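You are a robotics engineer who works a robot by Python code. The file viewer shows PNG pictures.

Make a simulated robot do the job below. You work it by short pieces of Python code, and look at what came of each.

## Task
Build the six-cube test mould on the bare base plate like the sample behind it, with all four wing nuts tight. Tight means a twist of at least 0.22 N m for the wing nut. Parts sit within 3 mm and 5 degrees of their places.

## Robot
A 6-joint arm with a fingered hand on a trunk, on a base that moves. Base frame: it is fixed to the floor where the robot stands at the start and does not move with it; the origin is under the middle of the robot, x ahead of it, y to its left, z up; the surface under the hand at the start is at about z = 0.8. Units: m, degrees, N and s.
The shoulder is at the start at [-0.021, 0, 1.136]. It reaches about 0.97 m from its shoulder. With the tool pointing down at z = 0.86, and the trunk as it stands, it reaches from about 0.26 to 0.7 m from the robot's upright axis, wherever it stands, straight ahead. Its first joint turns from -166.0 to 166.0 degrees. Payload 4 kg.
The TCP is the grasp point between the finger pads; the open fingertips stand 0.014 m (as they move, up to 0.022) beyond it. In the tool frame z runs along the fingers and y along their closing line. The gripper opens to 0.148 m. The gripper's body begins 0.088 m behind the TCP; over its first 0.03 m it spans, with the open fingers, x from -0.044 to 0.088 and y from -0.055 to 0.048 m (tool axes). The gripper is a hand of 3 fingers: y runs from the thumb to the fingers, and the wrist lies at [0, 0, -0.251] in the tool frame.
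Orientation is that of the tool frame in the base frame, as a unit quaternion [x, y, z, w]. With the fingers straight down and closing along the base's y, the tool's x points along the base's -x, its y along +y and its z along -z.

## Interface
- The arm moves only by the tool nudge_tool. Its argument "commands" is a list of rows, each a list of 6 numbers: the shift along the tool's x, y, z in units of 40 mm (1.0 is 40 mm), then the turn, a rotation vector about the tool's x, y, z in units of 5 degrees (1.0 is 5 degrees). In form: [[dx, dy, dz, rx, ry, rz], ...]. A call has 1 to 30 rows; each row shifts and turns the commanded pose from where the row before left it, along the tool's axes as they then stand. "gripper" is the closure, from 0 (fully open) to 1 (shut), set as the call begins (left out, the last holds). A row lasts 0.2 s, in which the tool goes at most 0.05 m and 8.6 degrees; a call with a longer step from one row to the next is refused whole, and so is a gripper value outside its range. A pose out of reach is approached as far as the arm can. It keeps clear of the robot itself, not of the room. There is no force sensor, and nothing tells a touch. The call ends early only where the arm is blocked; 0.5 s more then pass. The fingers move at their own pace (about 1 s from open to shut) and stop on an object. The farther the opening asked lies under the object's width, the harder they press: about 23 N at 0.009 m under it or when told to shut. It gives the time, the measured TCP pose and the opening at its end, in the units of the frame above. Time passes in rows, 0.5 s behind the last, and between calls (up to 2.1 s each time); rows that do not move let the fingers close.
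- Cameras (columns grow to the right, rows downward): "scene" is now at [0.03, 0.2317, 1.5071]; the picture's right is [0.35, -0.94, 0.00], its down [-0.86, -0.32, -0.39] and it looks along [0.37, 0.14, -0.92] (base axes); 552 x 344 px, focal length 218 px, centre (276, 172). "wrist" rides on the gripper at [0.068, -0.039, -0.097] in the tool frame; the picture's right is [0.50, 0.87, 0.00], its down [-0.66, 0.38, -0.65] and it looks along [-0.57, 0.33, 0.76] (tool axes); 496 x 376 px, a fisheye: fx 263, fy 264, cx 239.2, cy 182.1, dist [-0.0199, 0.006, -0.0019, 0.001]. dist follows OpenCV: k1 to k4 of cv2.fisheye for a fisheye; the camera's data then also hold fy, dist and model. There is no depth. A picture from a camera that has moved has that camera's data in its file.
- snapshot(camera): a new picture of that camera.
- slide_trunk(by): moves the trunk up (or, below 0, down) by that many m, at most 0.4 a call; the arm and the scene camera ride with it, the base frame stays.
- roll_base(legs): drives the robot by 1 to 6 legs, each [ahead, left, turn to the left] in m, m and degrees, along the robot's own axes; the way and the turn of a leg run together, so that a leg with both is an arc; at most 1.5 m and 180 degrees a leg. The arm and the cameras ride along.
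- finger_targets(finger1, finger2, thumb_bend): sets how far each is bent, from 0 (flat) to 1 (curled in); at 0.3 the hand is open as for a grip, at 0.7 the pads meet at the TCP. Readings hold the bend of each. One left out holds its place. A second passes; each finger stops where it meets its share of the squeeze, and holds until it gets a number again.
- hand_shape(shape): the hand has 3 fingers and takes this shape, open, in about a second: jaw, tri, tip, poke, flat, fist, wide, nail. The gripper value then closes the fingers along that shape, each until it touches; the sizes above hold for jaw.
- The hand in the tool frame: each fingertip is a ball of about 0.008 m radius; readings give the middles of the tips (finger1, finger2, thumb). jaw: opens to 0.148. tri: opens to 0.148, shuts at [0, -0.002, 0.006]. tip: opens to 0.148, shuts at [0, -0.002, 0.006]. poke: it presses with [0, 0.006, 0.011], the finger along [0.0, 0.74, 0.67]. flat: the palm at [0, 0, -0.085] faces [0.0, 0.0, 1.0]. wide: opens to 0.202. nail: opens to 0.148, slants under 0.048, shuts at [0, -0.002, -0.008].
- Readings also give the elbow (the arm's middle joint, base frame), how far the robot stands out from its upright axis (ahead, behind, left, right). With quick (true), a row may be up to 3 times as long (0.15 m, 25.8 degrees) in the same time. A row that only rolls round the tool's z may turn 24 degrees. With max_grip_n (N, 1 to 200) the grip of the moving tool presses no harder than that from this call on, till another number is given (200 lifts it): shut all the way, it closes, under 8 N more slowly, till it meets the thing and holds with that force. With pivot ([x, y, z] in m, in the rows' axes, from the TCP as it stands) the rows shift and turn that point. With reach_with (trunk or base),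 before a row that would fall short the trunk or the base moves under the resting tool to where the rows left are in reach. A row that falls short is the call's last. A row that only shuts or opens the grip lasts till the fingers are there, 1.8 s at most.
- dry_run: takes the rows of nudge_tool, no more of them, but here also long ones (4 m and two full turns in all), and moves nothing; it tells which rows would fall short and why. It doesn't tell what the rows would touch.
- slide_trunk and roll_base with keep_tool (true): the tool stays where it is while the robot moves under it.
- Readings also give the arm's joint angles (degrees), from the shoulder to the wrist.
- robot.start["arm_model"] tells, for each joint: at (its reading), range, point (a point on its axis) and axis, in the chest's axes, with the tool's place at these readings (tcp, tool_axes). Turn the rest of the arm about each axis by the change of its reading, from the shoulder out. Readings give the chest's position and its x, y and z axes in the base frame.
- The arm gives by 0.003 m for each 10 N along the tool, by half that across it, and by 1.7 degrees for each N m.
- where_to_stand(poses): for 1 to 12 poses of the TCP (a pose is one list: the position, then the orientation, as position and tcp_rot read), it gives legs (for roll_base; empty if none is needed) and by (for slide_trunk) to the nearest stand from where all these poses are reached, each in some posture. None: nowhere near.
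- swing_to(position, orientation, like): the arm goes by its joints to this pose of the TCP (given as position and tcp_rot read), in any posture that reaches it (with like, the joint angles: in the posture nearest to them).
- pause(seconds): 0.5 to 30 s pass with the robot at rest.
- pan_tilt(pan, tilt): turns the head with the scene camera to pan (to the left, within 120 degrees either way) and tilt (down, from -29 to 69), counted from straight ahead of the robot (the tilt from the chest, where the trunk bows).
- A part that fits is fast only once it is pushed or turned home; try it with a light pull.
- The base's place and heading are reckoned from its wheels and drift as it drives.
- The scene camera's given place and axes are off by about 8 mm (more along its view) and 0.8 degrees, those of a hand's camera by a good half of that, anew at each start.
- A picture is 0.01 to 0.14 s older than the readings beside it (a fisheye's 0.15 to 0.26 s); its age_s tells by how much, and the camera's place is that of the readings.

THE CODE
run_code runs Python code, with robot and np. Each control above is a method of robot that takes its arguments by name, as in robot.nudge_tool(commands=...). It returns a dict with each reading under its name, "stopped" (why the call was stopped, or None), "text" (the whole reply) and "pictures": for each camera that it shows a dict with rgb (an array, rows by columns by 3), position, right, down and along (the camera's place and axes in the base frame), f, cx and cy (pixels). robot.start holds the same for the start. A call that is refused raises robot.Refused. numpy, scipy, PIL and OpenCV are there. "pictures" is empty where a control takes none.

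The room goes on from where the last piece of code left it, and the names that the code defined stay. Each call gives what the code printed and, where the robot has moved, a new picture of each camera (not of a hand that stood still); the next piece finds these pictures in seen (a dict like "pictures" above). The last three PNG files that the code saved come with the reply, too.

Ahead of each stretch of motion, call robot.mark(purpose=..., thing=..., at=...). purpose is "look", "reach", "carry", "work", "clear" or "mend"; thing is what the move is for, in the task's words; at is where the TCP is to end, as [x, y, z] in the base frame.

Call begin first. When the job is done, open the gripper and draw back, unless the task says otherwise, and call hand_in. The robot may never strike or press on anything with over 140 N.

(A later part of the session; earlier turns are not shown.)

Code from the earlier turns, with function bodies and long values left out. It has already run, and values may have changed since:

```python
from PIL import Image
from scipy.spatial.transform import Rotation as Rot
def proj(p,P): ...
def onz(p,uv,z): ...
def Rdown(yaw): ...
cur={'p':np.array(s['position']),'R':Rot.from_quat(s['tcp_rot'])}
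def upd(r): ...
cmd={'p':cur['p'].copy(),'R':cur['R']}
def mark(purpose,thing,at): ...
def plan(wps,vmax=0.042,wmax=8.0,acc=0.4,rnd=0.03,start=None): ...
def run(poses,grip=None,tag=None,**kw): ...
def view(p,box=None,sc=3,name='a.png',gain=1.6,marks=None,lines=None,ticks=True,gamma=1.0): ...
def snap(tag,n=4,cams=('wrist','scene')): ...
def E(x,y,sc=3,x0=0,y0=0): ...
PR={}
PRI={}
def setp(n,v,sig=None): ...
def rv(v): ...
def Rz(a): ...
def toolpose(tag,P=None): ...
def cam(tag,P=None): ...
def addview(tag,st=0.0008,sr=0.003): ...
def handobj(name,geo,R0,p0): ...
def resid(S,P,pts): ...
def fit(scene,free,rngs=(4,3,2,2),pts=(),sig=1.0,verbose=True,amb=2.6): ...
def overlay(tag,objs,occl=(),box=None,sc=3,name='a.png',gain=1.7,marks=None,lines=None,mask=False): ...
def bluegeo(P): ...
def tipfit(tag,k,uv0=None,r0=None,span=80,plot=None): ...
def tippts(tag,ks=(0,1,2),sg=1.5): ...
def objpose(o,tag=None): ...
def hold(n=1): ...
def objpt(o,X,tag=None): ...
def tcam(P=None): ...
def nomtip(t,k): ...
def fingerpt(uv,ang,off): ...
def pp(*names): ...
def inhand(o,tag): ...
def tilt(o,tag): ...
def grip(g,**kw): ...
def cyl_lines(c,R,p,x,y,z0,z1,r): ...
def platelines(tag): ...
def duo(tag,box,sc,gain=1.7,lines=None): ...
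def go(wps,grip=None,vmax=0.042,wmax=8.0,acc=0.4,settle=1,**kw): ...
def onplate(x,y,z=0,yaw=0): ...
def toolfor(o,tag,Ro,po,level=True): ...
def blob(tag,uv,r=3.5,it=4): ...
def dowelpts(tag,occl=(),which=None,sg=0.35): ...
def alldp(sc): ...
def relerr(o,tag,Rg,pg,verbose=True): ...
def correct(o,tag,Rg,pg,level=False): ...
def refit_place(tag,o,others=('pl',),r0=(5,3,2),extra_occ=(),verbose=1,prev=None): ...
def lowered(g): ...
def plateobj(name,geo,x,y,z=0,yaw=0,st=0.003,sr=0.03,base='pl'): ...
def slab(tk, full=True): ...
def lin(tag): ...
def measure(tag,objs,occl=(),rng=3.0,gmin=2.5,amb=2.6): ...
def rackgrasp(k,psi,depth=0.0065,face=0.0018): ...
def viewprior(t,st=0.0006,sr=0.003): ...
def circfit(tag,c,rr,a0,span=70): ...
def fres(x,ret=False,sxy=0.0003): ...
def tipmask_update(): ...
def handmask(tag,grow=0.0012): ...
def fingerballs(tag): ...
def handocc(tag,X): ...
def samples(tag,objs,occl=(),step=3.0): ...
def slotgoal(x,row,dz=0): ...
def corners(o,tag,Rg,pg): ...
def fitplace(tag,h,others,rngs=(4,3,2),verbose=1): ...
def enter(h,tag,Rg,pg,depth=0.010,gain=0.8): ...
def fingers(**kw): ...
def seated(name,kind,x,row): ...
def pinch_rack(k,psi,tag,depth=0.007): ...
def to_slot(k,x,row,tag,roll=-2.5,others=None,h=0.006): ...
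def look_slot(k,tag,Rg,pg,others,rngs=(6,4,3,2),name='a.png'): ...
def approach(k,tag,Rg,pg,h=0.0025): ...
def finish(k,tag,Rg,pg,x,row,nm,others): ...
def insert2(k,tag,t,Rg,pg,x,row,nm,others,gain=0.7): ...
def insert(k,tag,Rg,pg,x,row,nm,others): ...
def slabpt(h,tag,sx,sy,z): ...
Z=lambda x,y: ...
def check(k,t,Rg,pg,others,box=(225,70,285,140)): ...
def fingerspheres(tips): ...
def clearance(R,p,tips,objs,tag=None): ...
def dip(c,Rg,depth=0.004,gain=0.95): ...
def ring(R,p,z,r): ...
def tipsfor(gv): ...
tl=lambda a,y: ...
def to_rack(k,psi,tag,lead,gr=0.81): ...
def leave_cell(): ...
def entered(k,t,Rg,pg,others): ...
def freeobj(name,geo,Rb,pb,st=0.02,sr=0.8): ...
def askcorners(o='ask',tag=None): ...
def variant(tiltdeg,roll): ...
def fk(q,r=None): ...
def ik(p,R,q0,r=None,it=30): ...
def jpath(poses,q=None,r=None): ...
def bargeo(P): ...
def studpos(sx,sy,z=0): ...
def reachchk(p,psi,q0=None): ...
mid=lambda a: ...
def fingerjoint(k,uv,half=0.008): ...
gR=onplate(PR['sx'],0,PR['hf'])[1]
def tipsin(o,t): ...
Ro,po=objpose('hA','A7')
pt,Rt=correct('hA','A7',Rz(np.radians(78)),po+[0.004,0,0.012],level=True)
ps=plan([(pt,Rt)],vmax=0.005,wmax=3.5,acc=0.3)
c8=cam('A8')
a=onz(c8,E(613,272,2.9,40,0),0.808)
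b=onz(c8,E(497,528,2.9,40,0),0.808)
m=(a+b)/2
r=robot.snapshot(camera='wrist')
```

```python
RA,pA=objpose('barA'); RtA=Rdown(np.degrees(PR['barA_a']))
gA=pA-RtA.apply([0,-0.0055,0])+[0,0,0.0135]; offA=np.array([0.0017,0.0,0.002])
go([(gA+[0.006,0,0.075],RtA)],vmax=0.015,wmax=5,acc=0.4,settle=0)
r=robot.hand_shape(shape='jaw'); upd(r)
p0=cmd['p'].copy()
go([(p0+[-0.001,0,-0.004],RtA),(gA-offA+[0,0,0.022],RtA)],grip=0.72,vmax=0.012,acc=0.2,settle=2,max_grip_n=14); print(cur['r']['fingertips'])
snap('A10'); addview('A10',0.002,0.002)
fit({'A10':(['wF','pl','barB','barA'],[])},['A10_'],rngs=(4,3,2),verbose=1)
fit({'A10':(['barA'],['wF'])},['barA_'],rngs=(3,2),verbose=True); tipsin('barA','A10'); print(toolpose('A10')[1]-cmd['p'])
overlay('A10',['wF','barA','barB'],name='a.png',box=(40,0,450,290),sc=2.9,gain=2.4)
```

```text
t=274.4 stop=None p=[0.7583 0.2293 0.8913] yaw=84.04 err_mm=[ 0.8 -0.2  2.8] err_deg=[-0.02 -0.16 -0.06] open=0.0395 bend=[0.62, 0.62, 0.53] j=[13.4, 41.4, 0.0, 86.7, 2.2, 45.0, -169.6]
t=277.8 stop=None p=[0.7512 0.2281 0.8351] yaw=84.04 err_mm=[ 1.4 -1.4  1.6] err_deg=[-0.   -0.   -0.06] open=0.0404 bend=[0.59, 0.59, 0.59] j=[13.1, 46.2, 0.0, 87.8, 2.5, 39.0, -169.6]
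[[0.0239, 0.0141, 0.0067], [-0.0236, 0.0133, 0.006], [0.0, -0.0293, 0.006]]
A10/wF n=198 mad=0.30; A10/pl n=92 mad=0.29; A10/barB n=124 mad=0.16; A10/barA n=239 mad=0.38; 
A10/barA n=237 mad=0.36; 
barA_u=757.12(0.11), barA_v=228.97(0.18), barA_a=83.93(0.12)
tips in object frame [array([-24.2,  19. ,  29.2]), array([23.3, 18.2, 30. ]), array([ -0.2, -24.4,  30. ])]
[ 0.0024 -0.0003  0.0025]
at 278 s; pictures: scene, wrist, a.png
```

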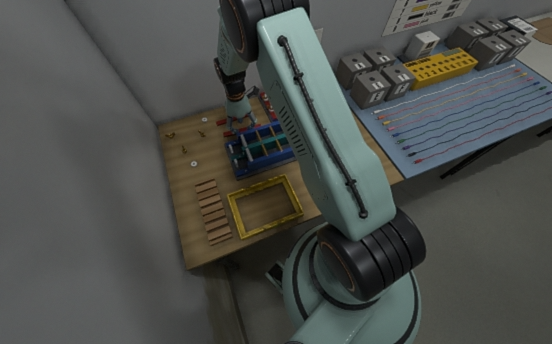

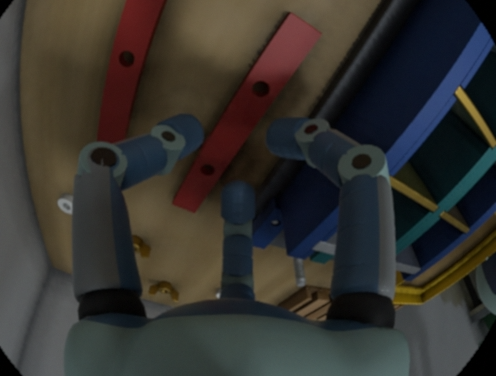

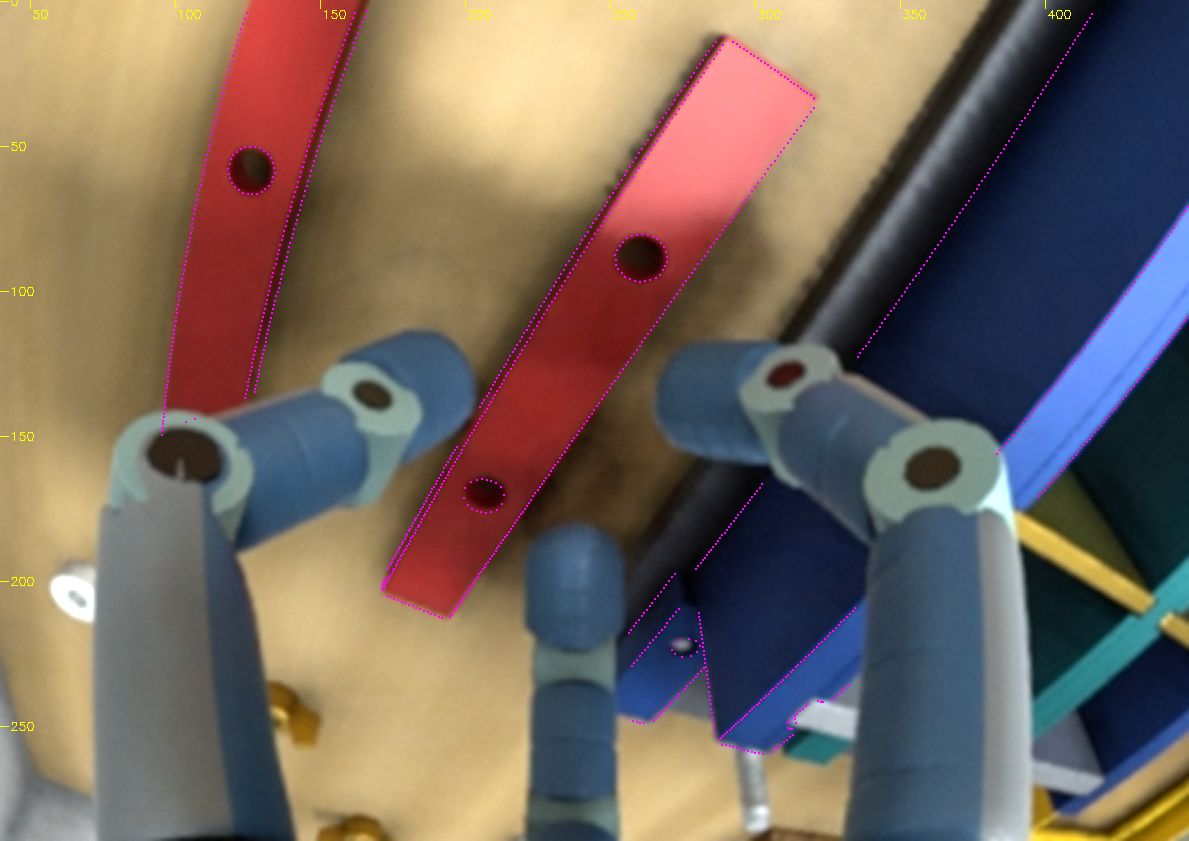

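```python
q=cmd['p']+RtA.apply([0,0.0008,0])-[0,0,0.0245]
run(plan([(q+[0,0,0.003],RtA)],vmax=0.007,acc=0.4)+[(q,RtA)]*2); print(cur['r']['fingertips'])
fingers(thumb_bend=0.72)
run(hold(3)); print(cur['r']['fingertips'])
snap('A11'); addview('A11',0.002,0.002)
fit({'A11':(['wF','pl','barB'],[])},['A11_'],rngs=(4,3,2),verbose=1)
for k in 'uv': PRI['barA_'+k]=(PR['barA_'+k],0.004)
fit({'A11':(['barA'],['wF'])},['barA_'],rngs=(8,6,4,3,2),verbose=True); tipsin('barA','A11'); print(toolpose('A11')[1]-cmd['p'])
overlay('A11',['wF','barA','barB'],name='a.png',box=(40,0,450,290),sc=2.9,gain=2.4)
```

```text
t=279.3 stop=None p=[0.7503 0.2293 0.8145] yaw=84.04 err_mm=[ 1.3 -0.3  5.5] err_deg=[-0.   -0.   -0.06] open=0.0420 bend=[0.59, 0.59, 0.58] j=[13.0, 48.6, 0.0, 87.4, 2.6, 37.1, -169.7]
[[0.0245, 0.0135, 0.0058], [-0.0253, 0.0134, 0.006], [0.0006, -0.0283, 0.006]]
t=280.5 stop=None p=[0.7532 0.2282 0.817 ] yaw=84.20 err_mm=[ 4.2 -1.4  8. ] err_deg=[-0.08 -1.05  0.11] open=0.0258 bend=[0.58, 0.59, 0.68] j=[13.0, 48.2, 0.0, 87.8, 2.4, 36.2, -169.5]
[[0.0251, 0.0154, 0.0061], [-0.0234, 0.0152, 0.0053], [-0.0002, -0.0161, 0.0089]]
t=281.2 stop=None p=[0.7529 0.2283 0.8174] yaw=84.11 err_mm=[ 3.9 -1.3  8.4] err_deg=[ 0.01 -0.99  0.02] open=0.0261 bend=[0.58, 0.59, 0.69] j=[13.0, 48.2, 0.0, 87.8, 2.4, 36.3, -169.5]
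[[0.0251, 0.0154, 0.0061], [-0.025, 0.016, 0.0067], [-0.0002, -0.0161, 0.0089]]
A11/wF n=172 mad=0.22; A11/pl n=88 mad=0.17; A11/barB n=172 mad=0.11; 
A11/barA n=207 mad=0.36; 
barA_u=754.44(0.10), barA_v=229.39(0.14), barA_a=84.17(0.11)
tips in object frame [array([-25.5,  15.8,  10.7]), array([24.6, 16.2, 10.2]), array([ -0.3, -15.8,   8.5])]
[ 0.0049 -0.0006  0.0081]
at 281 s; pictures: scene, wrist, a.png
```

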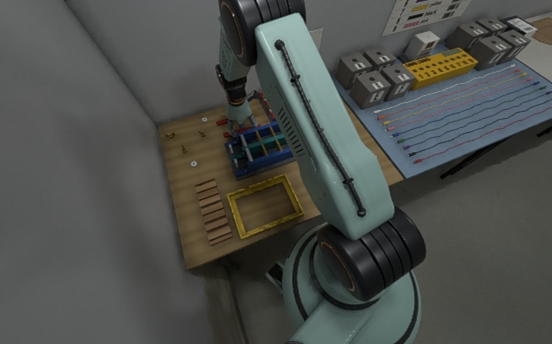

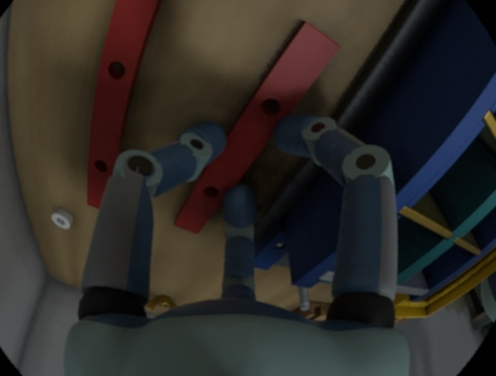

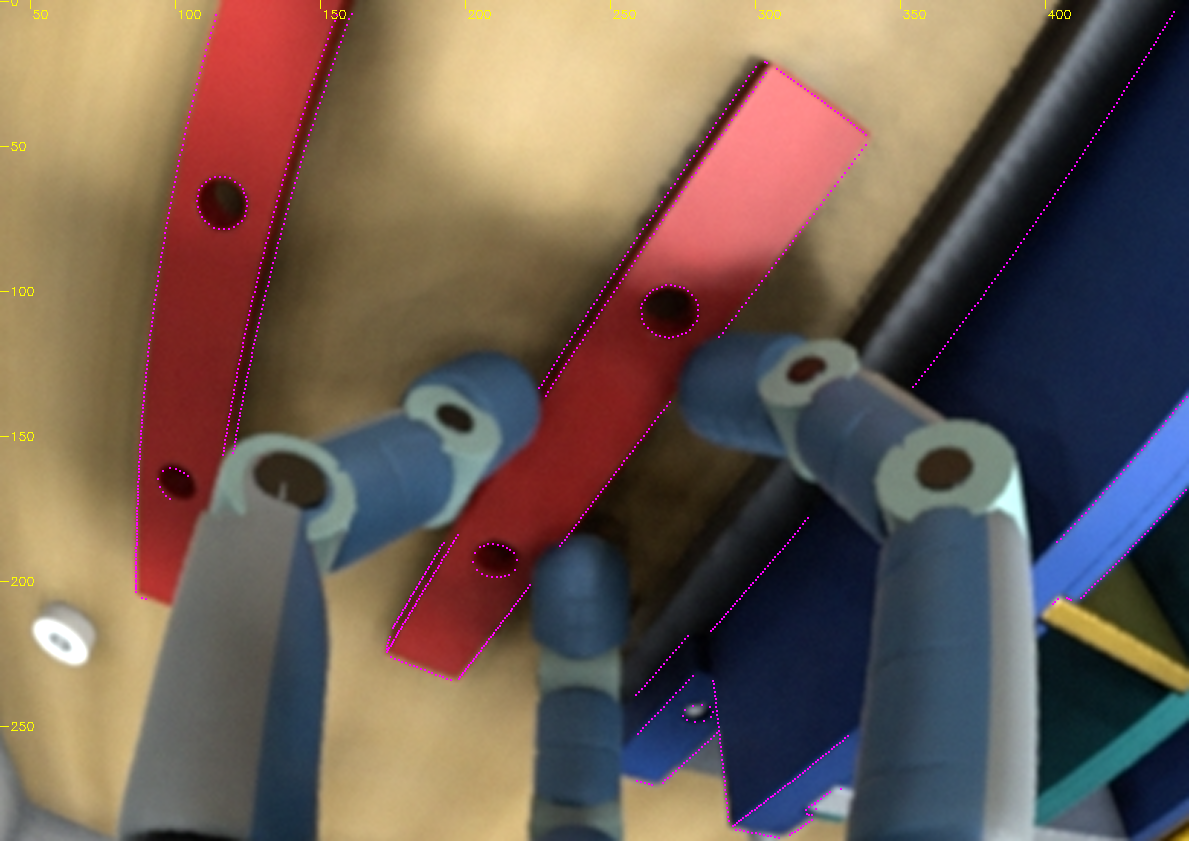

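```python
ax=cmd['R'].apply([1,0,0]); dR=Rot.from_rotvec(ax*np.radians(5)); print(dR.apply(cmd['R'].apply([0,1,0])))
piv=cmd['p']+cmd['R'].apply([0,-0.016,0.016])
q3=piv+dR.apply(cmd['p']-piv)+[0.0015,0,0.001]; RtA2=dR*cmd['R']
assert dR.apply(cmd['R'].apply([0,1,0]))[2]<0
go([(q3,RtA2)],vmax=0.003,wmax=1.8,acc=0.5,settle=1); print(cur['r']['fingertips'])
mark('carry','red clamp bar',gR)
go([(cmd['p']+[0.003,0,0.032],RtA2)],vmax=0.008,acc=0.4,settle=2); print(cur['r']['fingertips'])
snap('A12'); addview('A12',0.002,0.002)
Rr,pr=inhand('barA','A11'); handobj('hA','bar',Rr,pr)
for k in 'xyz': PRI['hA_r'+k]=(0,0.1)
fit({'A12':(['wF','pl','barB'],[])},['A12_'],rngs=(4,3,2),verbose=1)
fit({'A12':(['hA'],[])},['hA_'],rngs=(8,6,4,3,2),verbose=True); tilt('hA','A12'); tipsin('hA','A12')
overlay('A12',['wF','hA'],name='a.png',box=(40,0,450,290),sc=2.9,gain=2.4)
```

```text
[-0.9909  0.1025 -0.0872]
t=282.6 stop=None p=[0.7533 0.2295 0.8166] yaw=84.13 err_mm=[ 4.1 -0.2  8. ] err_deg=[-0.08 -0.43  0.03] open=0.0257 bend=[0.58, 0.58, 0.69] j=[12.5, 46.5, 0.0, 92.4, 0.3, 29.2, -167.4]
[[0.0247, 0.0156, 0.006], [-0.025, 0.016, 0.0067], [-0.0003, -0.0158, 0.0094]]
t=284.3 stop=None p=[0.755  0.2303 0.8434] yaw=84.12 err_mm=[2.9 0.6 2.8] err_deg=[-0.03 -0.11  0.03] open=0.0175 bend=[0.59, 0.58, 0.7] j=[12.5, 43.6, 0.0, 92.6, 0.6, 32.1, -167.6]
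[[0.0248, 0.014, 0.0059], [-0.0262, 0.0142, 0.0061], [-0.0003, -0.0064, 0.0081]]
A12/wF n=207 mad=0.33; A12/pl n=126 mad=0.92; A12/barB n=183 mad=0.12; 
A12/hA n=109 mad=0.21; 
hA_tx=0.85(0.28), hA_rx=-12.35(1.01), hA_ty=2.39(0.41), hA_ry=12.31(0.86), hA_tz=24.84(1.41), hA_rz=-1.33(0.21)
hA world p [754.6 229.8 817.1] yaw,pitch,roll [85.75 12.32  8.35] in hand [ 0.8  2.4 24.8]
tips in object frame [array([-26.8,  15.7,  10.2]), array([23.1, 15.8, 20.9]), array([-2.8, -4.7, 18.1])]
at 284 s; pictures: scene, wrist, a.png
```

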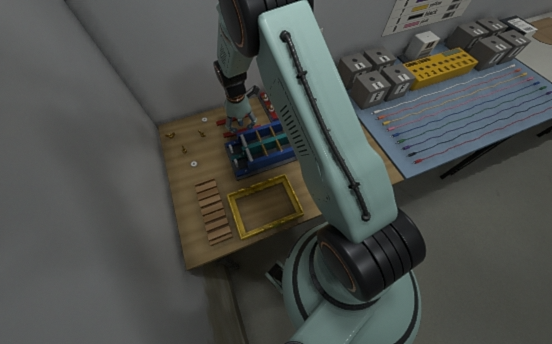

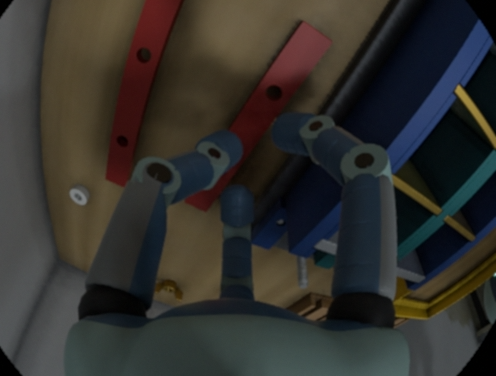

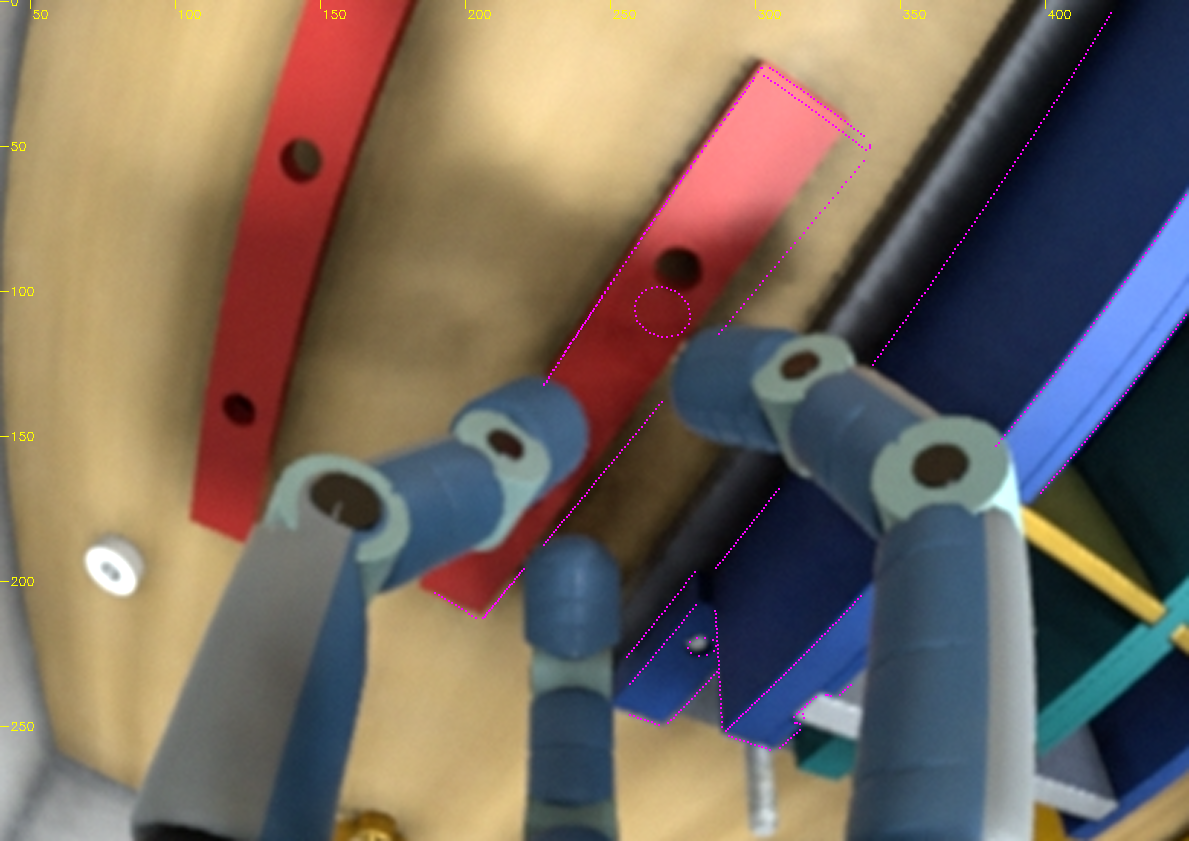

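```python
pp('barA_')
fit({'A12':(['wF','barB'],[])},['A12_'],rngs=(4,3,2),verbose=1)
fit({'A12':(['barA'],['wF'])},['barA_'],rngs=(8,6,4,3,2),verbose=True)
overlay('A12',['wF','barA','barB'],name='a.png',box=(40,0,450,290),sc=2.9,gain=2.4)
# washer 2 from several views
W2=np.array([0.872,0.355,0.808])
ims=[]; vs=[]
for t in ['A3','A5','A10','A11','A12','j5','k3','o3']:
    uv=proj(cam(t),W2); 
    if 16<uv[0]<480 and 16<uv[1]<360: ims.append(view(cam(t),box=(int(uv[0])-15,int(uv[1])-15,int(uv[0])+15,int(uv[1])+15),sc=9,gain=1.3,name=None,marks=[W2])); vs.append((t,int(uv[0])-15,int(uv[1])-15))
print(vs)
while len(ims)<8: ims.append(ims[0]*0)
Image.fromarray(np.vstack([np.hstack(ims[:4]),np.hstack(ims[4:8])])).save('b.png')
```

```text
barA_u=754.44, barA_v=229.39, barA_a=84.17
A12/wF n=208 mad=0.30; A12/barB n=182 mad=0.13; 
A12/barA n=166 mad=0.48; 
barA_u=753.61(0.14), barA_v=230.49(0.19), barA_a=84.07(0.16)
[('A3', 28, 219), ('A5', 31, 221), ('A10', 48, 189), ('A11', 42, 204), ('A12', 60, 180), ('k3', 252, 246), ('o3', 283, 257)]
at 284 s; pictures: a.png, b.png
```

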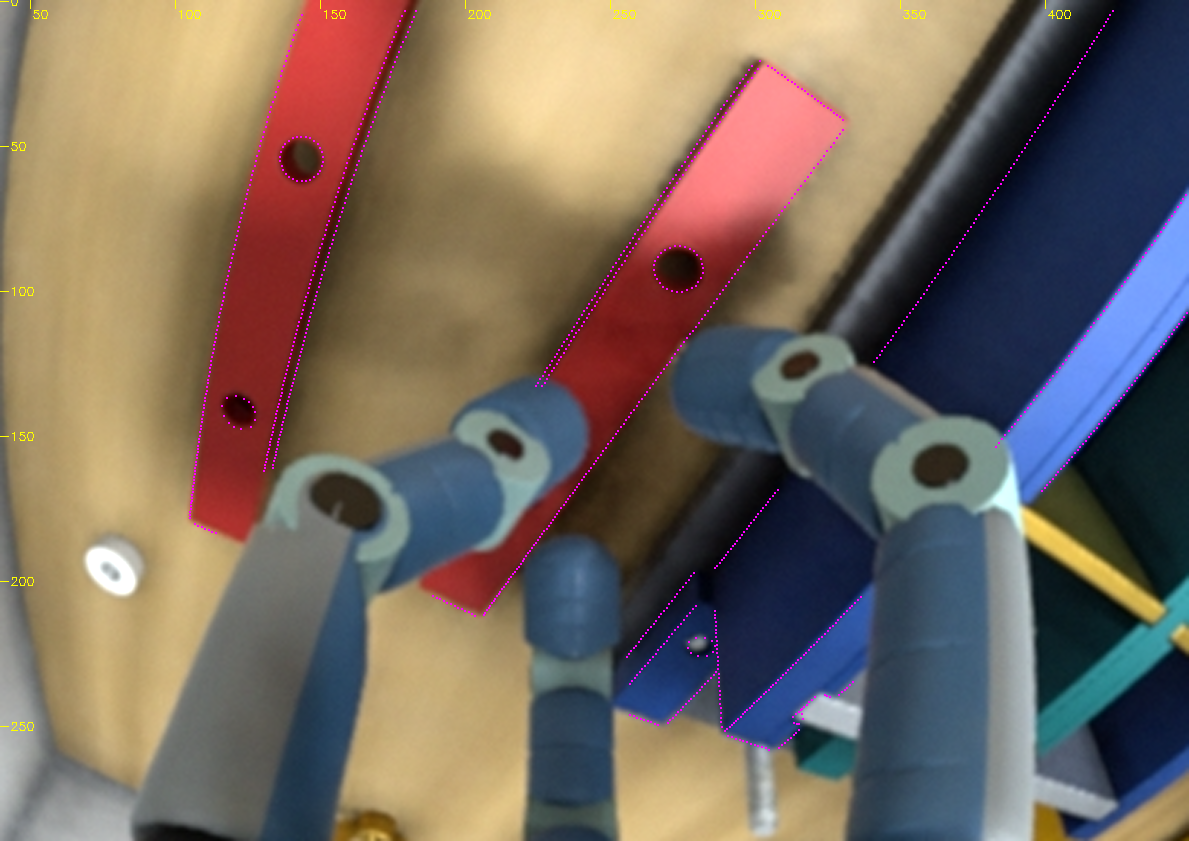

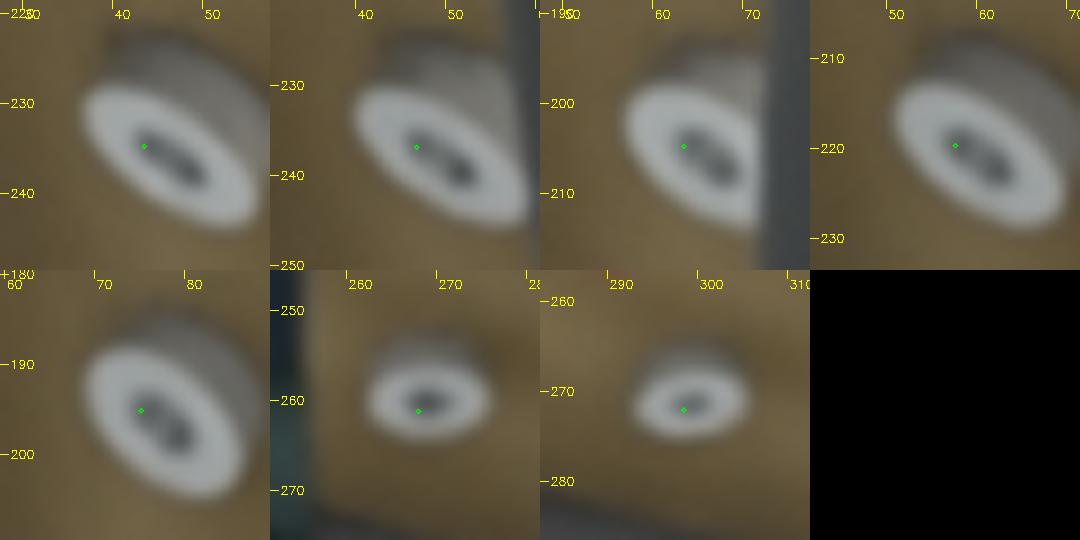

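```python
RA,pA=objpose('barA'); RtA=Rdown(85.2); sG=0.0325
gA=pA+RA@np.array([sG,0,0])-RtA.apply([0,-0.0074,0]); offA=np.array([0.0018,-0.0002,0.002])
mark('mend','red clamp bar',gA)
go([(gA+[0.006,0,0.088],RtA)],vmax=0.016,wmax=4,acc=0.4,settle=0)
r=robot.hand_shape(shape='nail'); upd(r)
p0=cmd['p'].copy()
go([(p0+[-0.001,0,-0.005],RtA),(gA-offA+[0.002,0,0.035],RtA),(gA-offA+[0,0,0.016],RtA)],grip=0.76,vmax=0.013,acc=0.2,settle=2,max_grip_n=8); print(cur['r']['fingertips'])
snap('A13'); addview('A13',0.002,0.002)
fit({'A13':(['wF','pl','barB','barA'],[])},['A13_'],rngs=(4,3,2),verbose=1)
fit({'A13':(['barA'],['wF'])},['barA_'],rngs=(3,2),verbose=True); tipsin('barA','A13'); print(toolpose('A13')[1]-cmd['p'])
overlay('A13',['wF','barA','barB'],name='a.png',box=(40,0,450,290),sc=2.9,gain=2.4)
```

```text
t=286.0 stop=None p=[0.7567 0.2636 0.8912] yaw=85.33 err_mm=[1.1 0.2 3.2] err_deg=[0.02 0.16 0.13] open=0.0175 bend=[0.59, 0.58, 0.7] j=[9.9, 41.8, 0.0, 85.6, 1.6, 45.9, -167.0]
t=289.9 stop=None p=[0.7487 0.2637 0.8173] yaw=85.33 err_mm=[0.9 0.  3.3] err_deg=[0.09 0.07 0.13] open=0.0361 bend=[0.65, 0.65, 0.53] j=[9.6, 48.7, 0.0, 86.5, 1.9, 38.0, -167.1]
[[0.0226, 0.0129, -0.0085], [-0.0227, 0.0127, -0.0077], [0.0003, -0.0263, -0.0085]]
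A13/wF n=162 mad=0.19; A13/pl n=72 mad=0.31; A13/barB n=146 mad=0.15; A13/barA n=230 mad=0.36; 
A13/barA n=218 mad=0.29; 
barA_u=753.47(0.06), barA_v=230.14(0.18), barA_a=84.04(0.11)
tips in object frame [array([ 9.9, 19.4, 25.2]), array([55.2, 20.1, 24.4]), array([ 33. , -19.3,  25. ])]
[ 0.0021 -0.0002  0.0026]
at 290 s; pictures: scene, wrist, a.png
```

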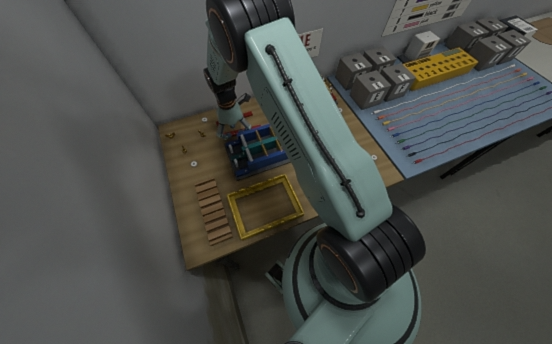

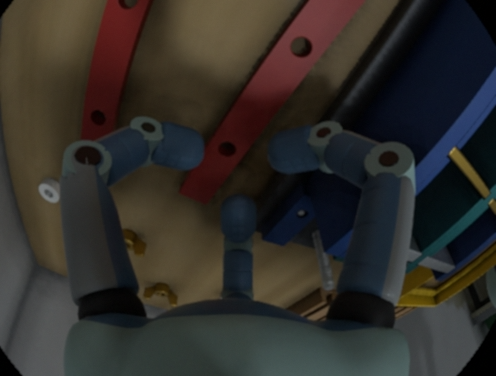

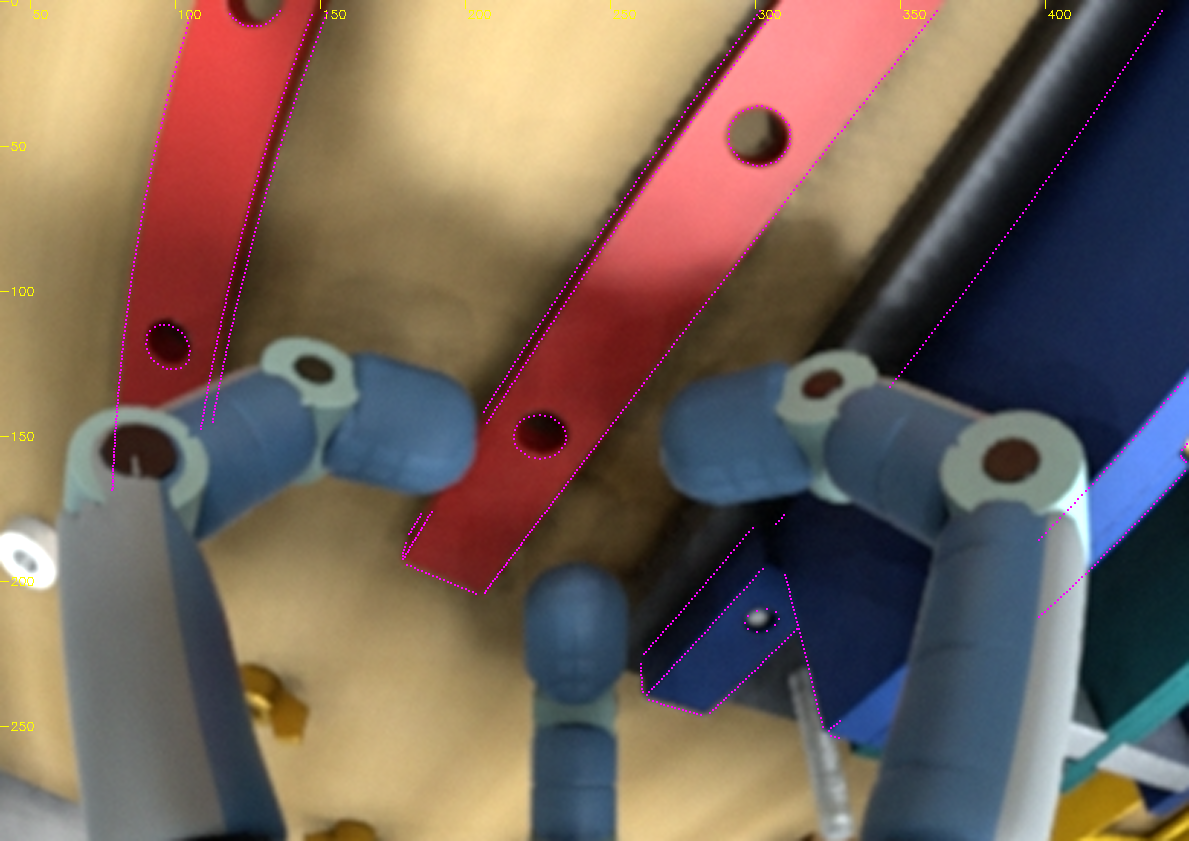

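```python
q=cmd['p']+RtA.apply([0,-0.0008,0])-[0,0,0.0185]
run(plan([(q+[0,0,0.002],RtA)],vmax=0.006,acc=0.45)+[(q,RtA)]*2); print(cur['r']['fingertips'])
run([(q,RtA)]*10,grip=1.0,max_grip_n=8); print(cur['r']['fingertips'])
go([(q+[0.001,0,0.0185],RtA)],vmax=0.006,acc=0.4,settle=1); print(cur['r']['fingertips'])
snap('A14'); addview('A14',0.002,0.002)
fit({'A14':(['wF','pl','barB'],[])},['A14_'],rngs=(4,3,2),verbose=1)
R,p=toolpose('A14'); Rr=inhand('barA','A13')[0]; handobj('hA','bar',Rr,np.array([sG+0.001,-0.013,0.005])); PR['hA_ry']=np.radians(-7)
for k in 'xyz': PRI['hA_r'+k]=(PR['hA_r'+k],0.1)
fit({'A14':(['hA'],[])},['hA_'],rngs=(10,8,6,4,3,2),verbose=True); tilt('hA','A14'); tipsin('hA','A14')
overlay('A14',['wF','hA'],name='a.png',box=(40,0,450,290),sc=2.9,gain=2.4)
```

```text
t=291.6 stop=None p=[0.7494 0.2648 0.801 ] yaw=85.42 err_mm=[0.8 1.2 5.5] err_deg=[-0.14  0.18  0.22] open=0.0359 bend=[0.65, 0.65, 0.53] j=[9.5, 50.8, 0.0, 85.5, 1.6, 37.1, -166.8]
[[0.0212, 0.0132, -0.0095], [-0.0227, 0.0127, -0.0077], [0.0003, -0.0263, -0.0085]]
t=294.1 stop=None p=[0.7493 0.2633 0.7996] yaw=85.17 err_mm=[ 0.7 -0.2  4.1] err_deg=[-0.   -0.   -0.03] open=0.0217 bend=[0.73, 0.72, 0.55] j=[9.6, 50.8, 0.0, 85.8, 2.0, 36.5, -167.2]
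[[0.0087, 0.0089, -0.0092], [-0.0132, 0.0094, -0.0116], [-0.0004, -0.0226, -0.0078]]
t=295.5 stop=None p=[0.7503 0.2644 0.8166] yaw=85.17 err_mm=[0.7 0.8 2.6] err_deg=[ 0.18  0.14 -0.03] open=0.0205 bend=[0.73, 0.72, 0.54] j=[9.6, 48.9, 0.0, 86.0, 2.0, 38.3, -167.1]
[[0.0083, 0.0077, -0.0088], [-0.0127, 0.0081, -0.0102], [-0.0004, -0.0226, -0.0078]]
A14/wF n=148 mad=0.25; A14/pl n=71 mad=0.19; A14/barB n=158 mad=0.13; 
A14/hA n=115 mad=0.79; 
hA_tx=37.24(0.48), hA_rx=1.43(1.47), hA_ty=-12.38(0.29), hA_ry=-10.73(0.90), hA_tz=1.93(0.98), hA_rz=-1.69(0.28)
hA world p [760.8 226.1 813.9] yaw,pitch,roll [ 85.8  -10.83  -1.52] in hand [ 37.2 -12.4   1.9]
tips in object frame [array([30.6, 19.6,  5.7]), array([51.5, 19.9,  3.2]), array([ 38.7, -10.7,   2.3])]
at 296 s; pictures: scene, wrist, a.png
```

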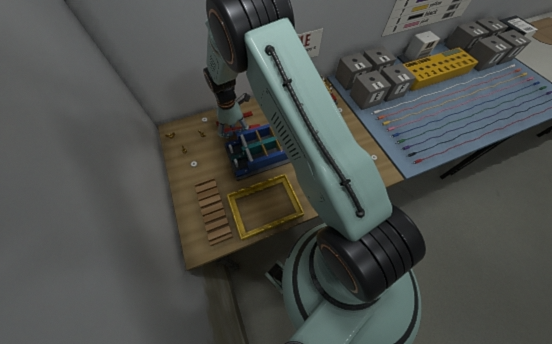

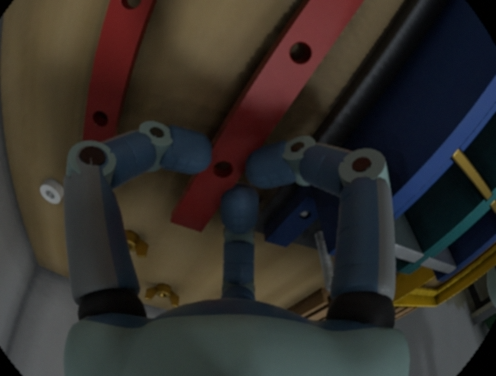

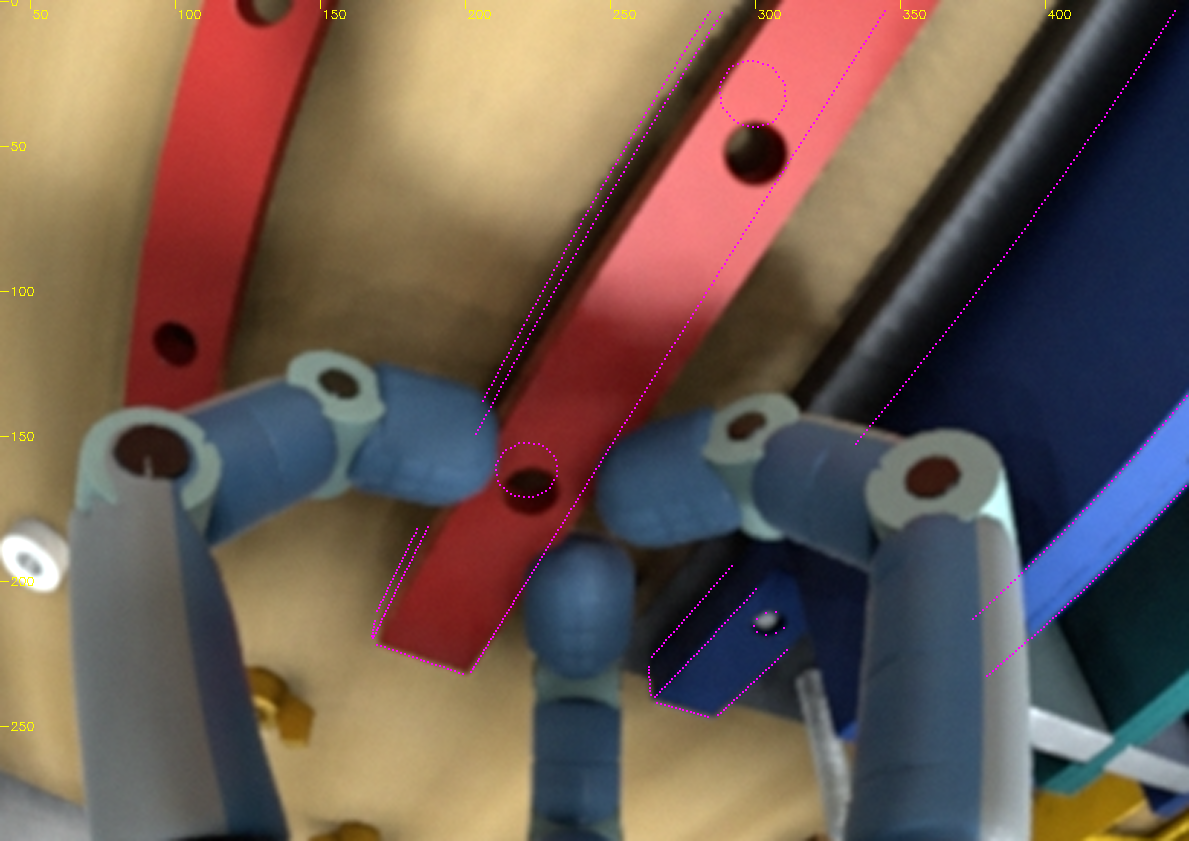

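```python
def ptfit(o,t,obs,sc,x0,y0,occl=(),rngs=(3,2,1.5)):
    pts=[(t,objpt(o,X,t),np.array(E(*uv,sc,x0,y0)),s) for X,uv,s in obs]
    for i in range(3): fit({},[o+'_'],rngs=(0,),pts=pts,verbose=False)
    fit({t:([o],list(occl))},[o+'_'],rngs=rngs,pts=pts,verbose=True)
cT,cL,cW,cx=PR['cT'],PR['cL'],PR['cW'],PR['cx']
ptfit('hA','A14',[((-cx,0,cT),(755,153),1),((cx,0,cT),(530,490),1),((cL,-cW,cT),(378,642),1),((cL,cW,cT),(470,672),1)],2.9,40,0)
tilt('hA','A14'); tipsin('hA','A14'); Ro,po=objpose('hA','A14'); print([(po+Ro@np.array([s*cL,0,0])).round(4) for s in(-1,1)])
overlay('A14',['wF','hA'],name='a.png',box=(40,0,450,290),sc=2.9,gain=2.4)
```

```text
A14/hA n=246 mad=0.14; pts [ 0.6 -0.3 -0.2  0.8  0.2  0.1 -0.7  0.5]
hA_tx=30.11(0.19), hA_rx=2.91(0.80), hA_ty=-7.13(0.19), hA_ry=-8.73(0.42), hA_tz=6.06(0.41), hA_rz=0.26(0.15)
hA world p [756.1 233.6 809.8] yaw,pitch,roll [83.93 -8.88 -2.86] in hand [30.1 -7.1  6.1]
tips in object frame [array([23.5, 14.7, 12.2]), array([44.5, 15.6, 10.4]), array([ 32.6, -15.3,   8.2])]
[array([0.748 , 0.1575, 0.7978]), array([0.7642, 0.3098, 0.8218])]
at 296 s; pictures: a.png
```

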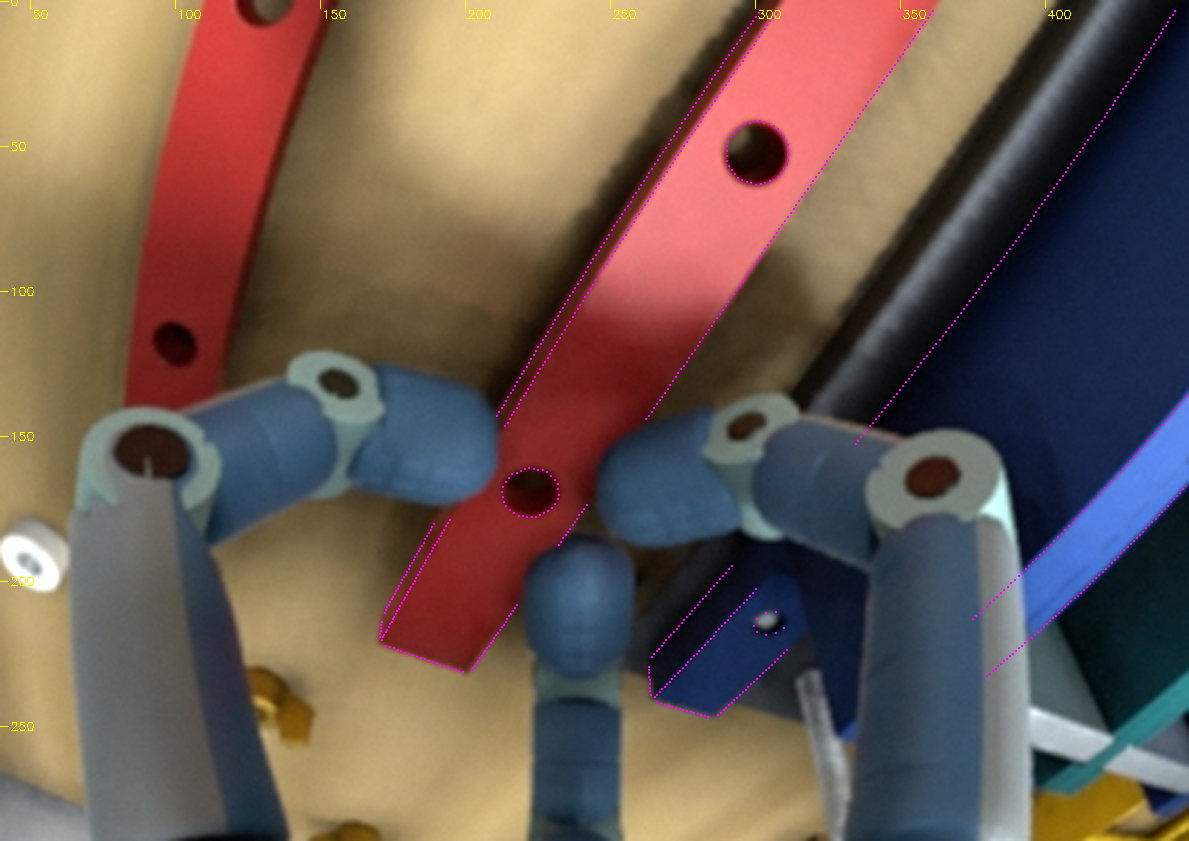

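```python
ne=np.array([0.748,0.1575,0]); ne2=np.array([0.741,0.160,0]); p0=cmd['p'].copy(); R0c=cmd['R']
wps=[]
for a in np.linspace(0,1,6)[1:]:
    dR=Rot.from_euler('z',-34*a,degrees=True); wps.append((ne+(ne2-ne)*a+dR.apply(p0-ne),dR*R0c))
wps.append((wps[-1][0]-[0,0,0.0075],wps[-1][1]))
mark('carry','red clamp bar',wps[-1][0])
ps=plan(wps[:-1],vmax=0.011,wmax=5,acc=0.3); ps+=plan(wps[-1:],vmax=0.003,acc=0.6,start=ps[-1])
run(ps+[ps[-1]]); print(cur['r']['fingertips'])
snap('A15'); addview('A15',0.002,0.002)
fit({'A15':(['wF','pl'],['hA'])},['A15_'],rngs=(4,3,2),verbose=1)
fit({'A15':(['hA'],[])},['hA_'],rngs=(8,6,4,3,2),verbose=True); tilt('hA','A15'); tipsin('hA','A15')
Ro,po=objpose('hA','A15'); print([(po+Ro@np.array([s*cL,0,0])).round(4) for s in(-1,1)])
overlay('A15',['wF','hA','barB'],name='a.png',box=(40,0,450,290),sc=2.9,gain=2.4)
```

```text
t=298.7 stop=None p=[0.8041 0.2485 0.8093] yaw=51.54 err_mm=[2.5 1.5 2.8] err_deg=[ 0.19 -0.18  0.34] open=0.0196 bend=[0.74, 0.72, 0.55] j=[12.0, 55.8, 0.0, 72.0, 2.2, 45.3, -135.5]
[[0.0073, 0.009, -0.0092], [-0.0117, 0.0088, -0.0109], [-0.0004, -0.0226, -0.0078]]
A15/wF n=133 mad=0.20; A15/pl n=97 mad=0.21; 
A15/hA n=213 mad=0.12; 
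hA_tx=28.95(0.24), hA_rx=-13.07(0.65), hA_ty=-3.36(0.15), hA_ry=-8.69(0.60), hA_tz=8.33(0.57), hA_rz=-0.71(0.15)
hA world p [787.9 223.2 799.5] yaw,pitch,roll [49.96 -8.52 12.96] in hand [29.  -3.4  8.3]
tips in object frame [array([23.7, 15.8, 11. ]), array([42.7, 15.8,  9.8]), array([ 31.9, -15.4,  15.4])]
[array([0.7386, 0.1645, 0.7881]), array([0.8372, 0.2819, 0.811 ])]
at 299 s; pictures: scene, wrist, a.png
```

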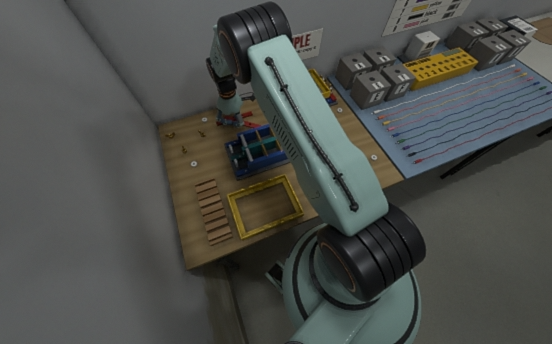

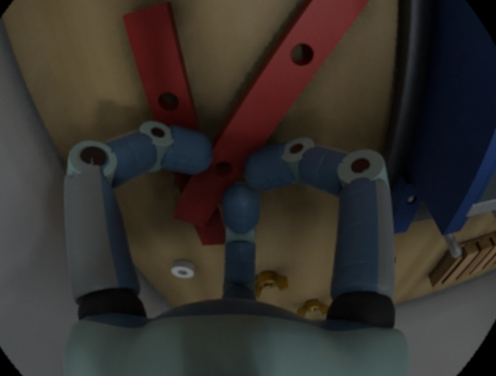

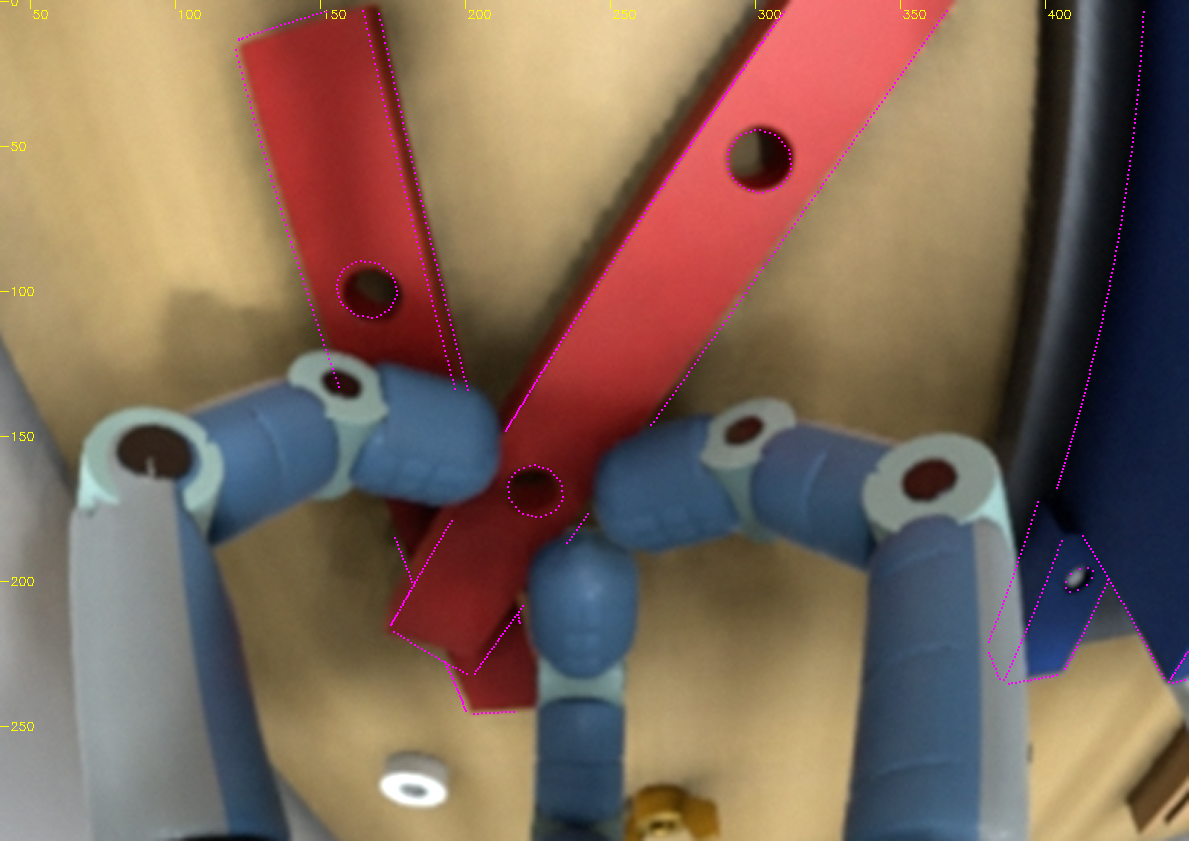

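```python
p0=cmd['p'].copy(); Rc=cmd['R']; ex=Rc.apply([1,0,0])
mark('reach','red clamp bar',p0+ex*0.031+[0,0,0.006])
hovA=p0+ex*0.031+Rc.apply([0,-0.002,0])+[0,0,0.036]
run([(p0+[0,0,0.0005],Rc),(p0+[0,0,0.001],Rc),(p0+[0,0,0.002],Rc)]+plan([(p0+[0,0,0.016],Rc),(hovA,Rc)],vmax=0.011,acc=0.5,start=(p0+[0,0,0.002],Rc)),grip=0.74,max_grip_n=16); print(cur['r']['fingertips'])
fingers(finger1=0.60,finger2=0.60,thumb_bend=0.575)
snap('A16'); addview('A16',0.002,0.002)
fit({'A16':(['wF','pl'],[])},['A16_'],rngs=(4,3,2),verbose=1)
view(cam('A16'),box=(40,0,450,290),sc=2.9,gain=2.4)
```

```text
t=301.5 stop=None p=[0.786  0.2213 0.846 ] yaw=51.54 err_mm=[ 2.2 -0.3  3.5] err_deg=[ 0.12 -0.32  0.34] open=0.0387 bend=[0.64, 0.64, 0.52] j=[14.3, 49.2, 0.0, 79.2, 2.6, 44.6, -138.1]
[[0.0243, 0.0143, -0.008], [-0.023, 0.0135, -0.0076], [-0.0001, -0.0284, -0.0082]]
t=302.8 stop=None p=[0.7858 0.2211 0.8457] yaw=51.54 err_mm=[ 2.  -0.6  3.2] err_deg=[ 0.08 -0.22  0.34] open=0.0190 bend=[0.67, 0.67, 0.58] j=[14.3, 49.2, 0.0, 79.2, 2.6, 44.7, -138.1]
[[0.0166, 0.0092, -0.0012], [-0.015, 0.0094, -0.0013], [-0.0002, -0.0196, -0.006]]
A16/wF n=176 mad=0.33; A16/pl n=105 mad=0.43;
at 303 s; pictures: scene, wrist, a.png
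```

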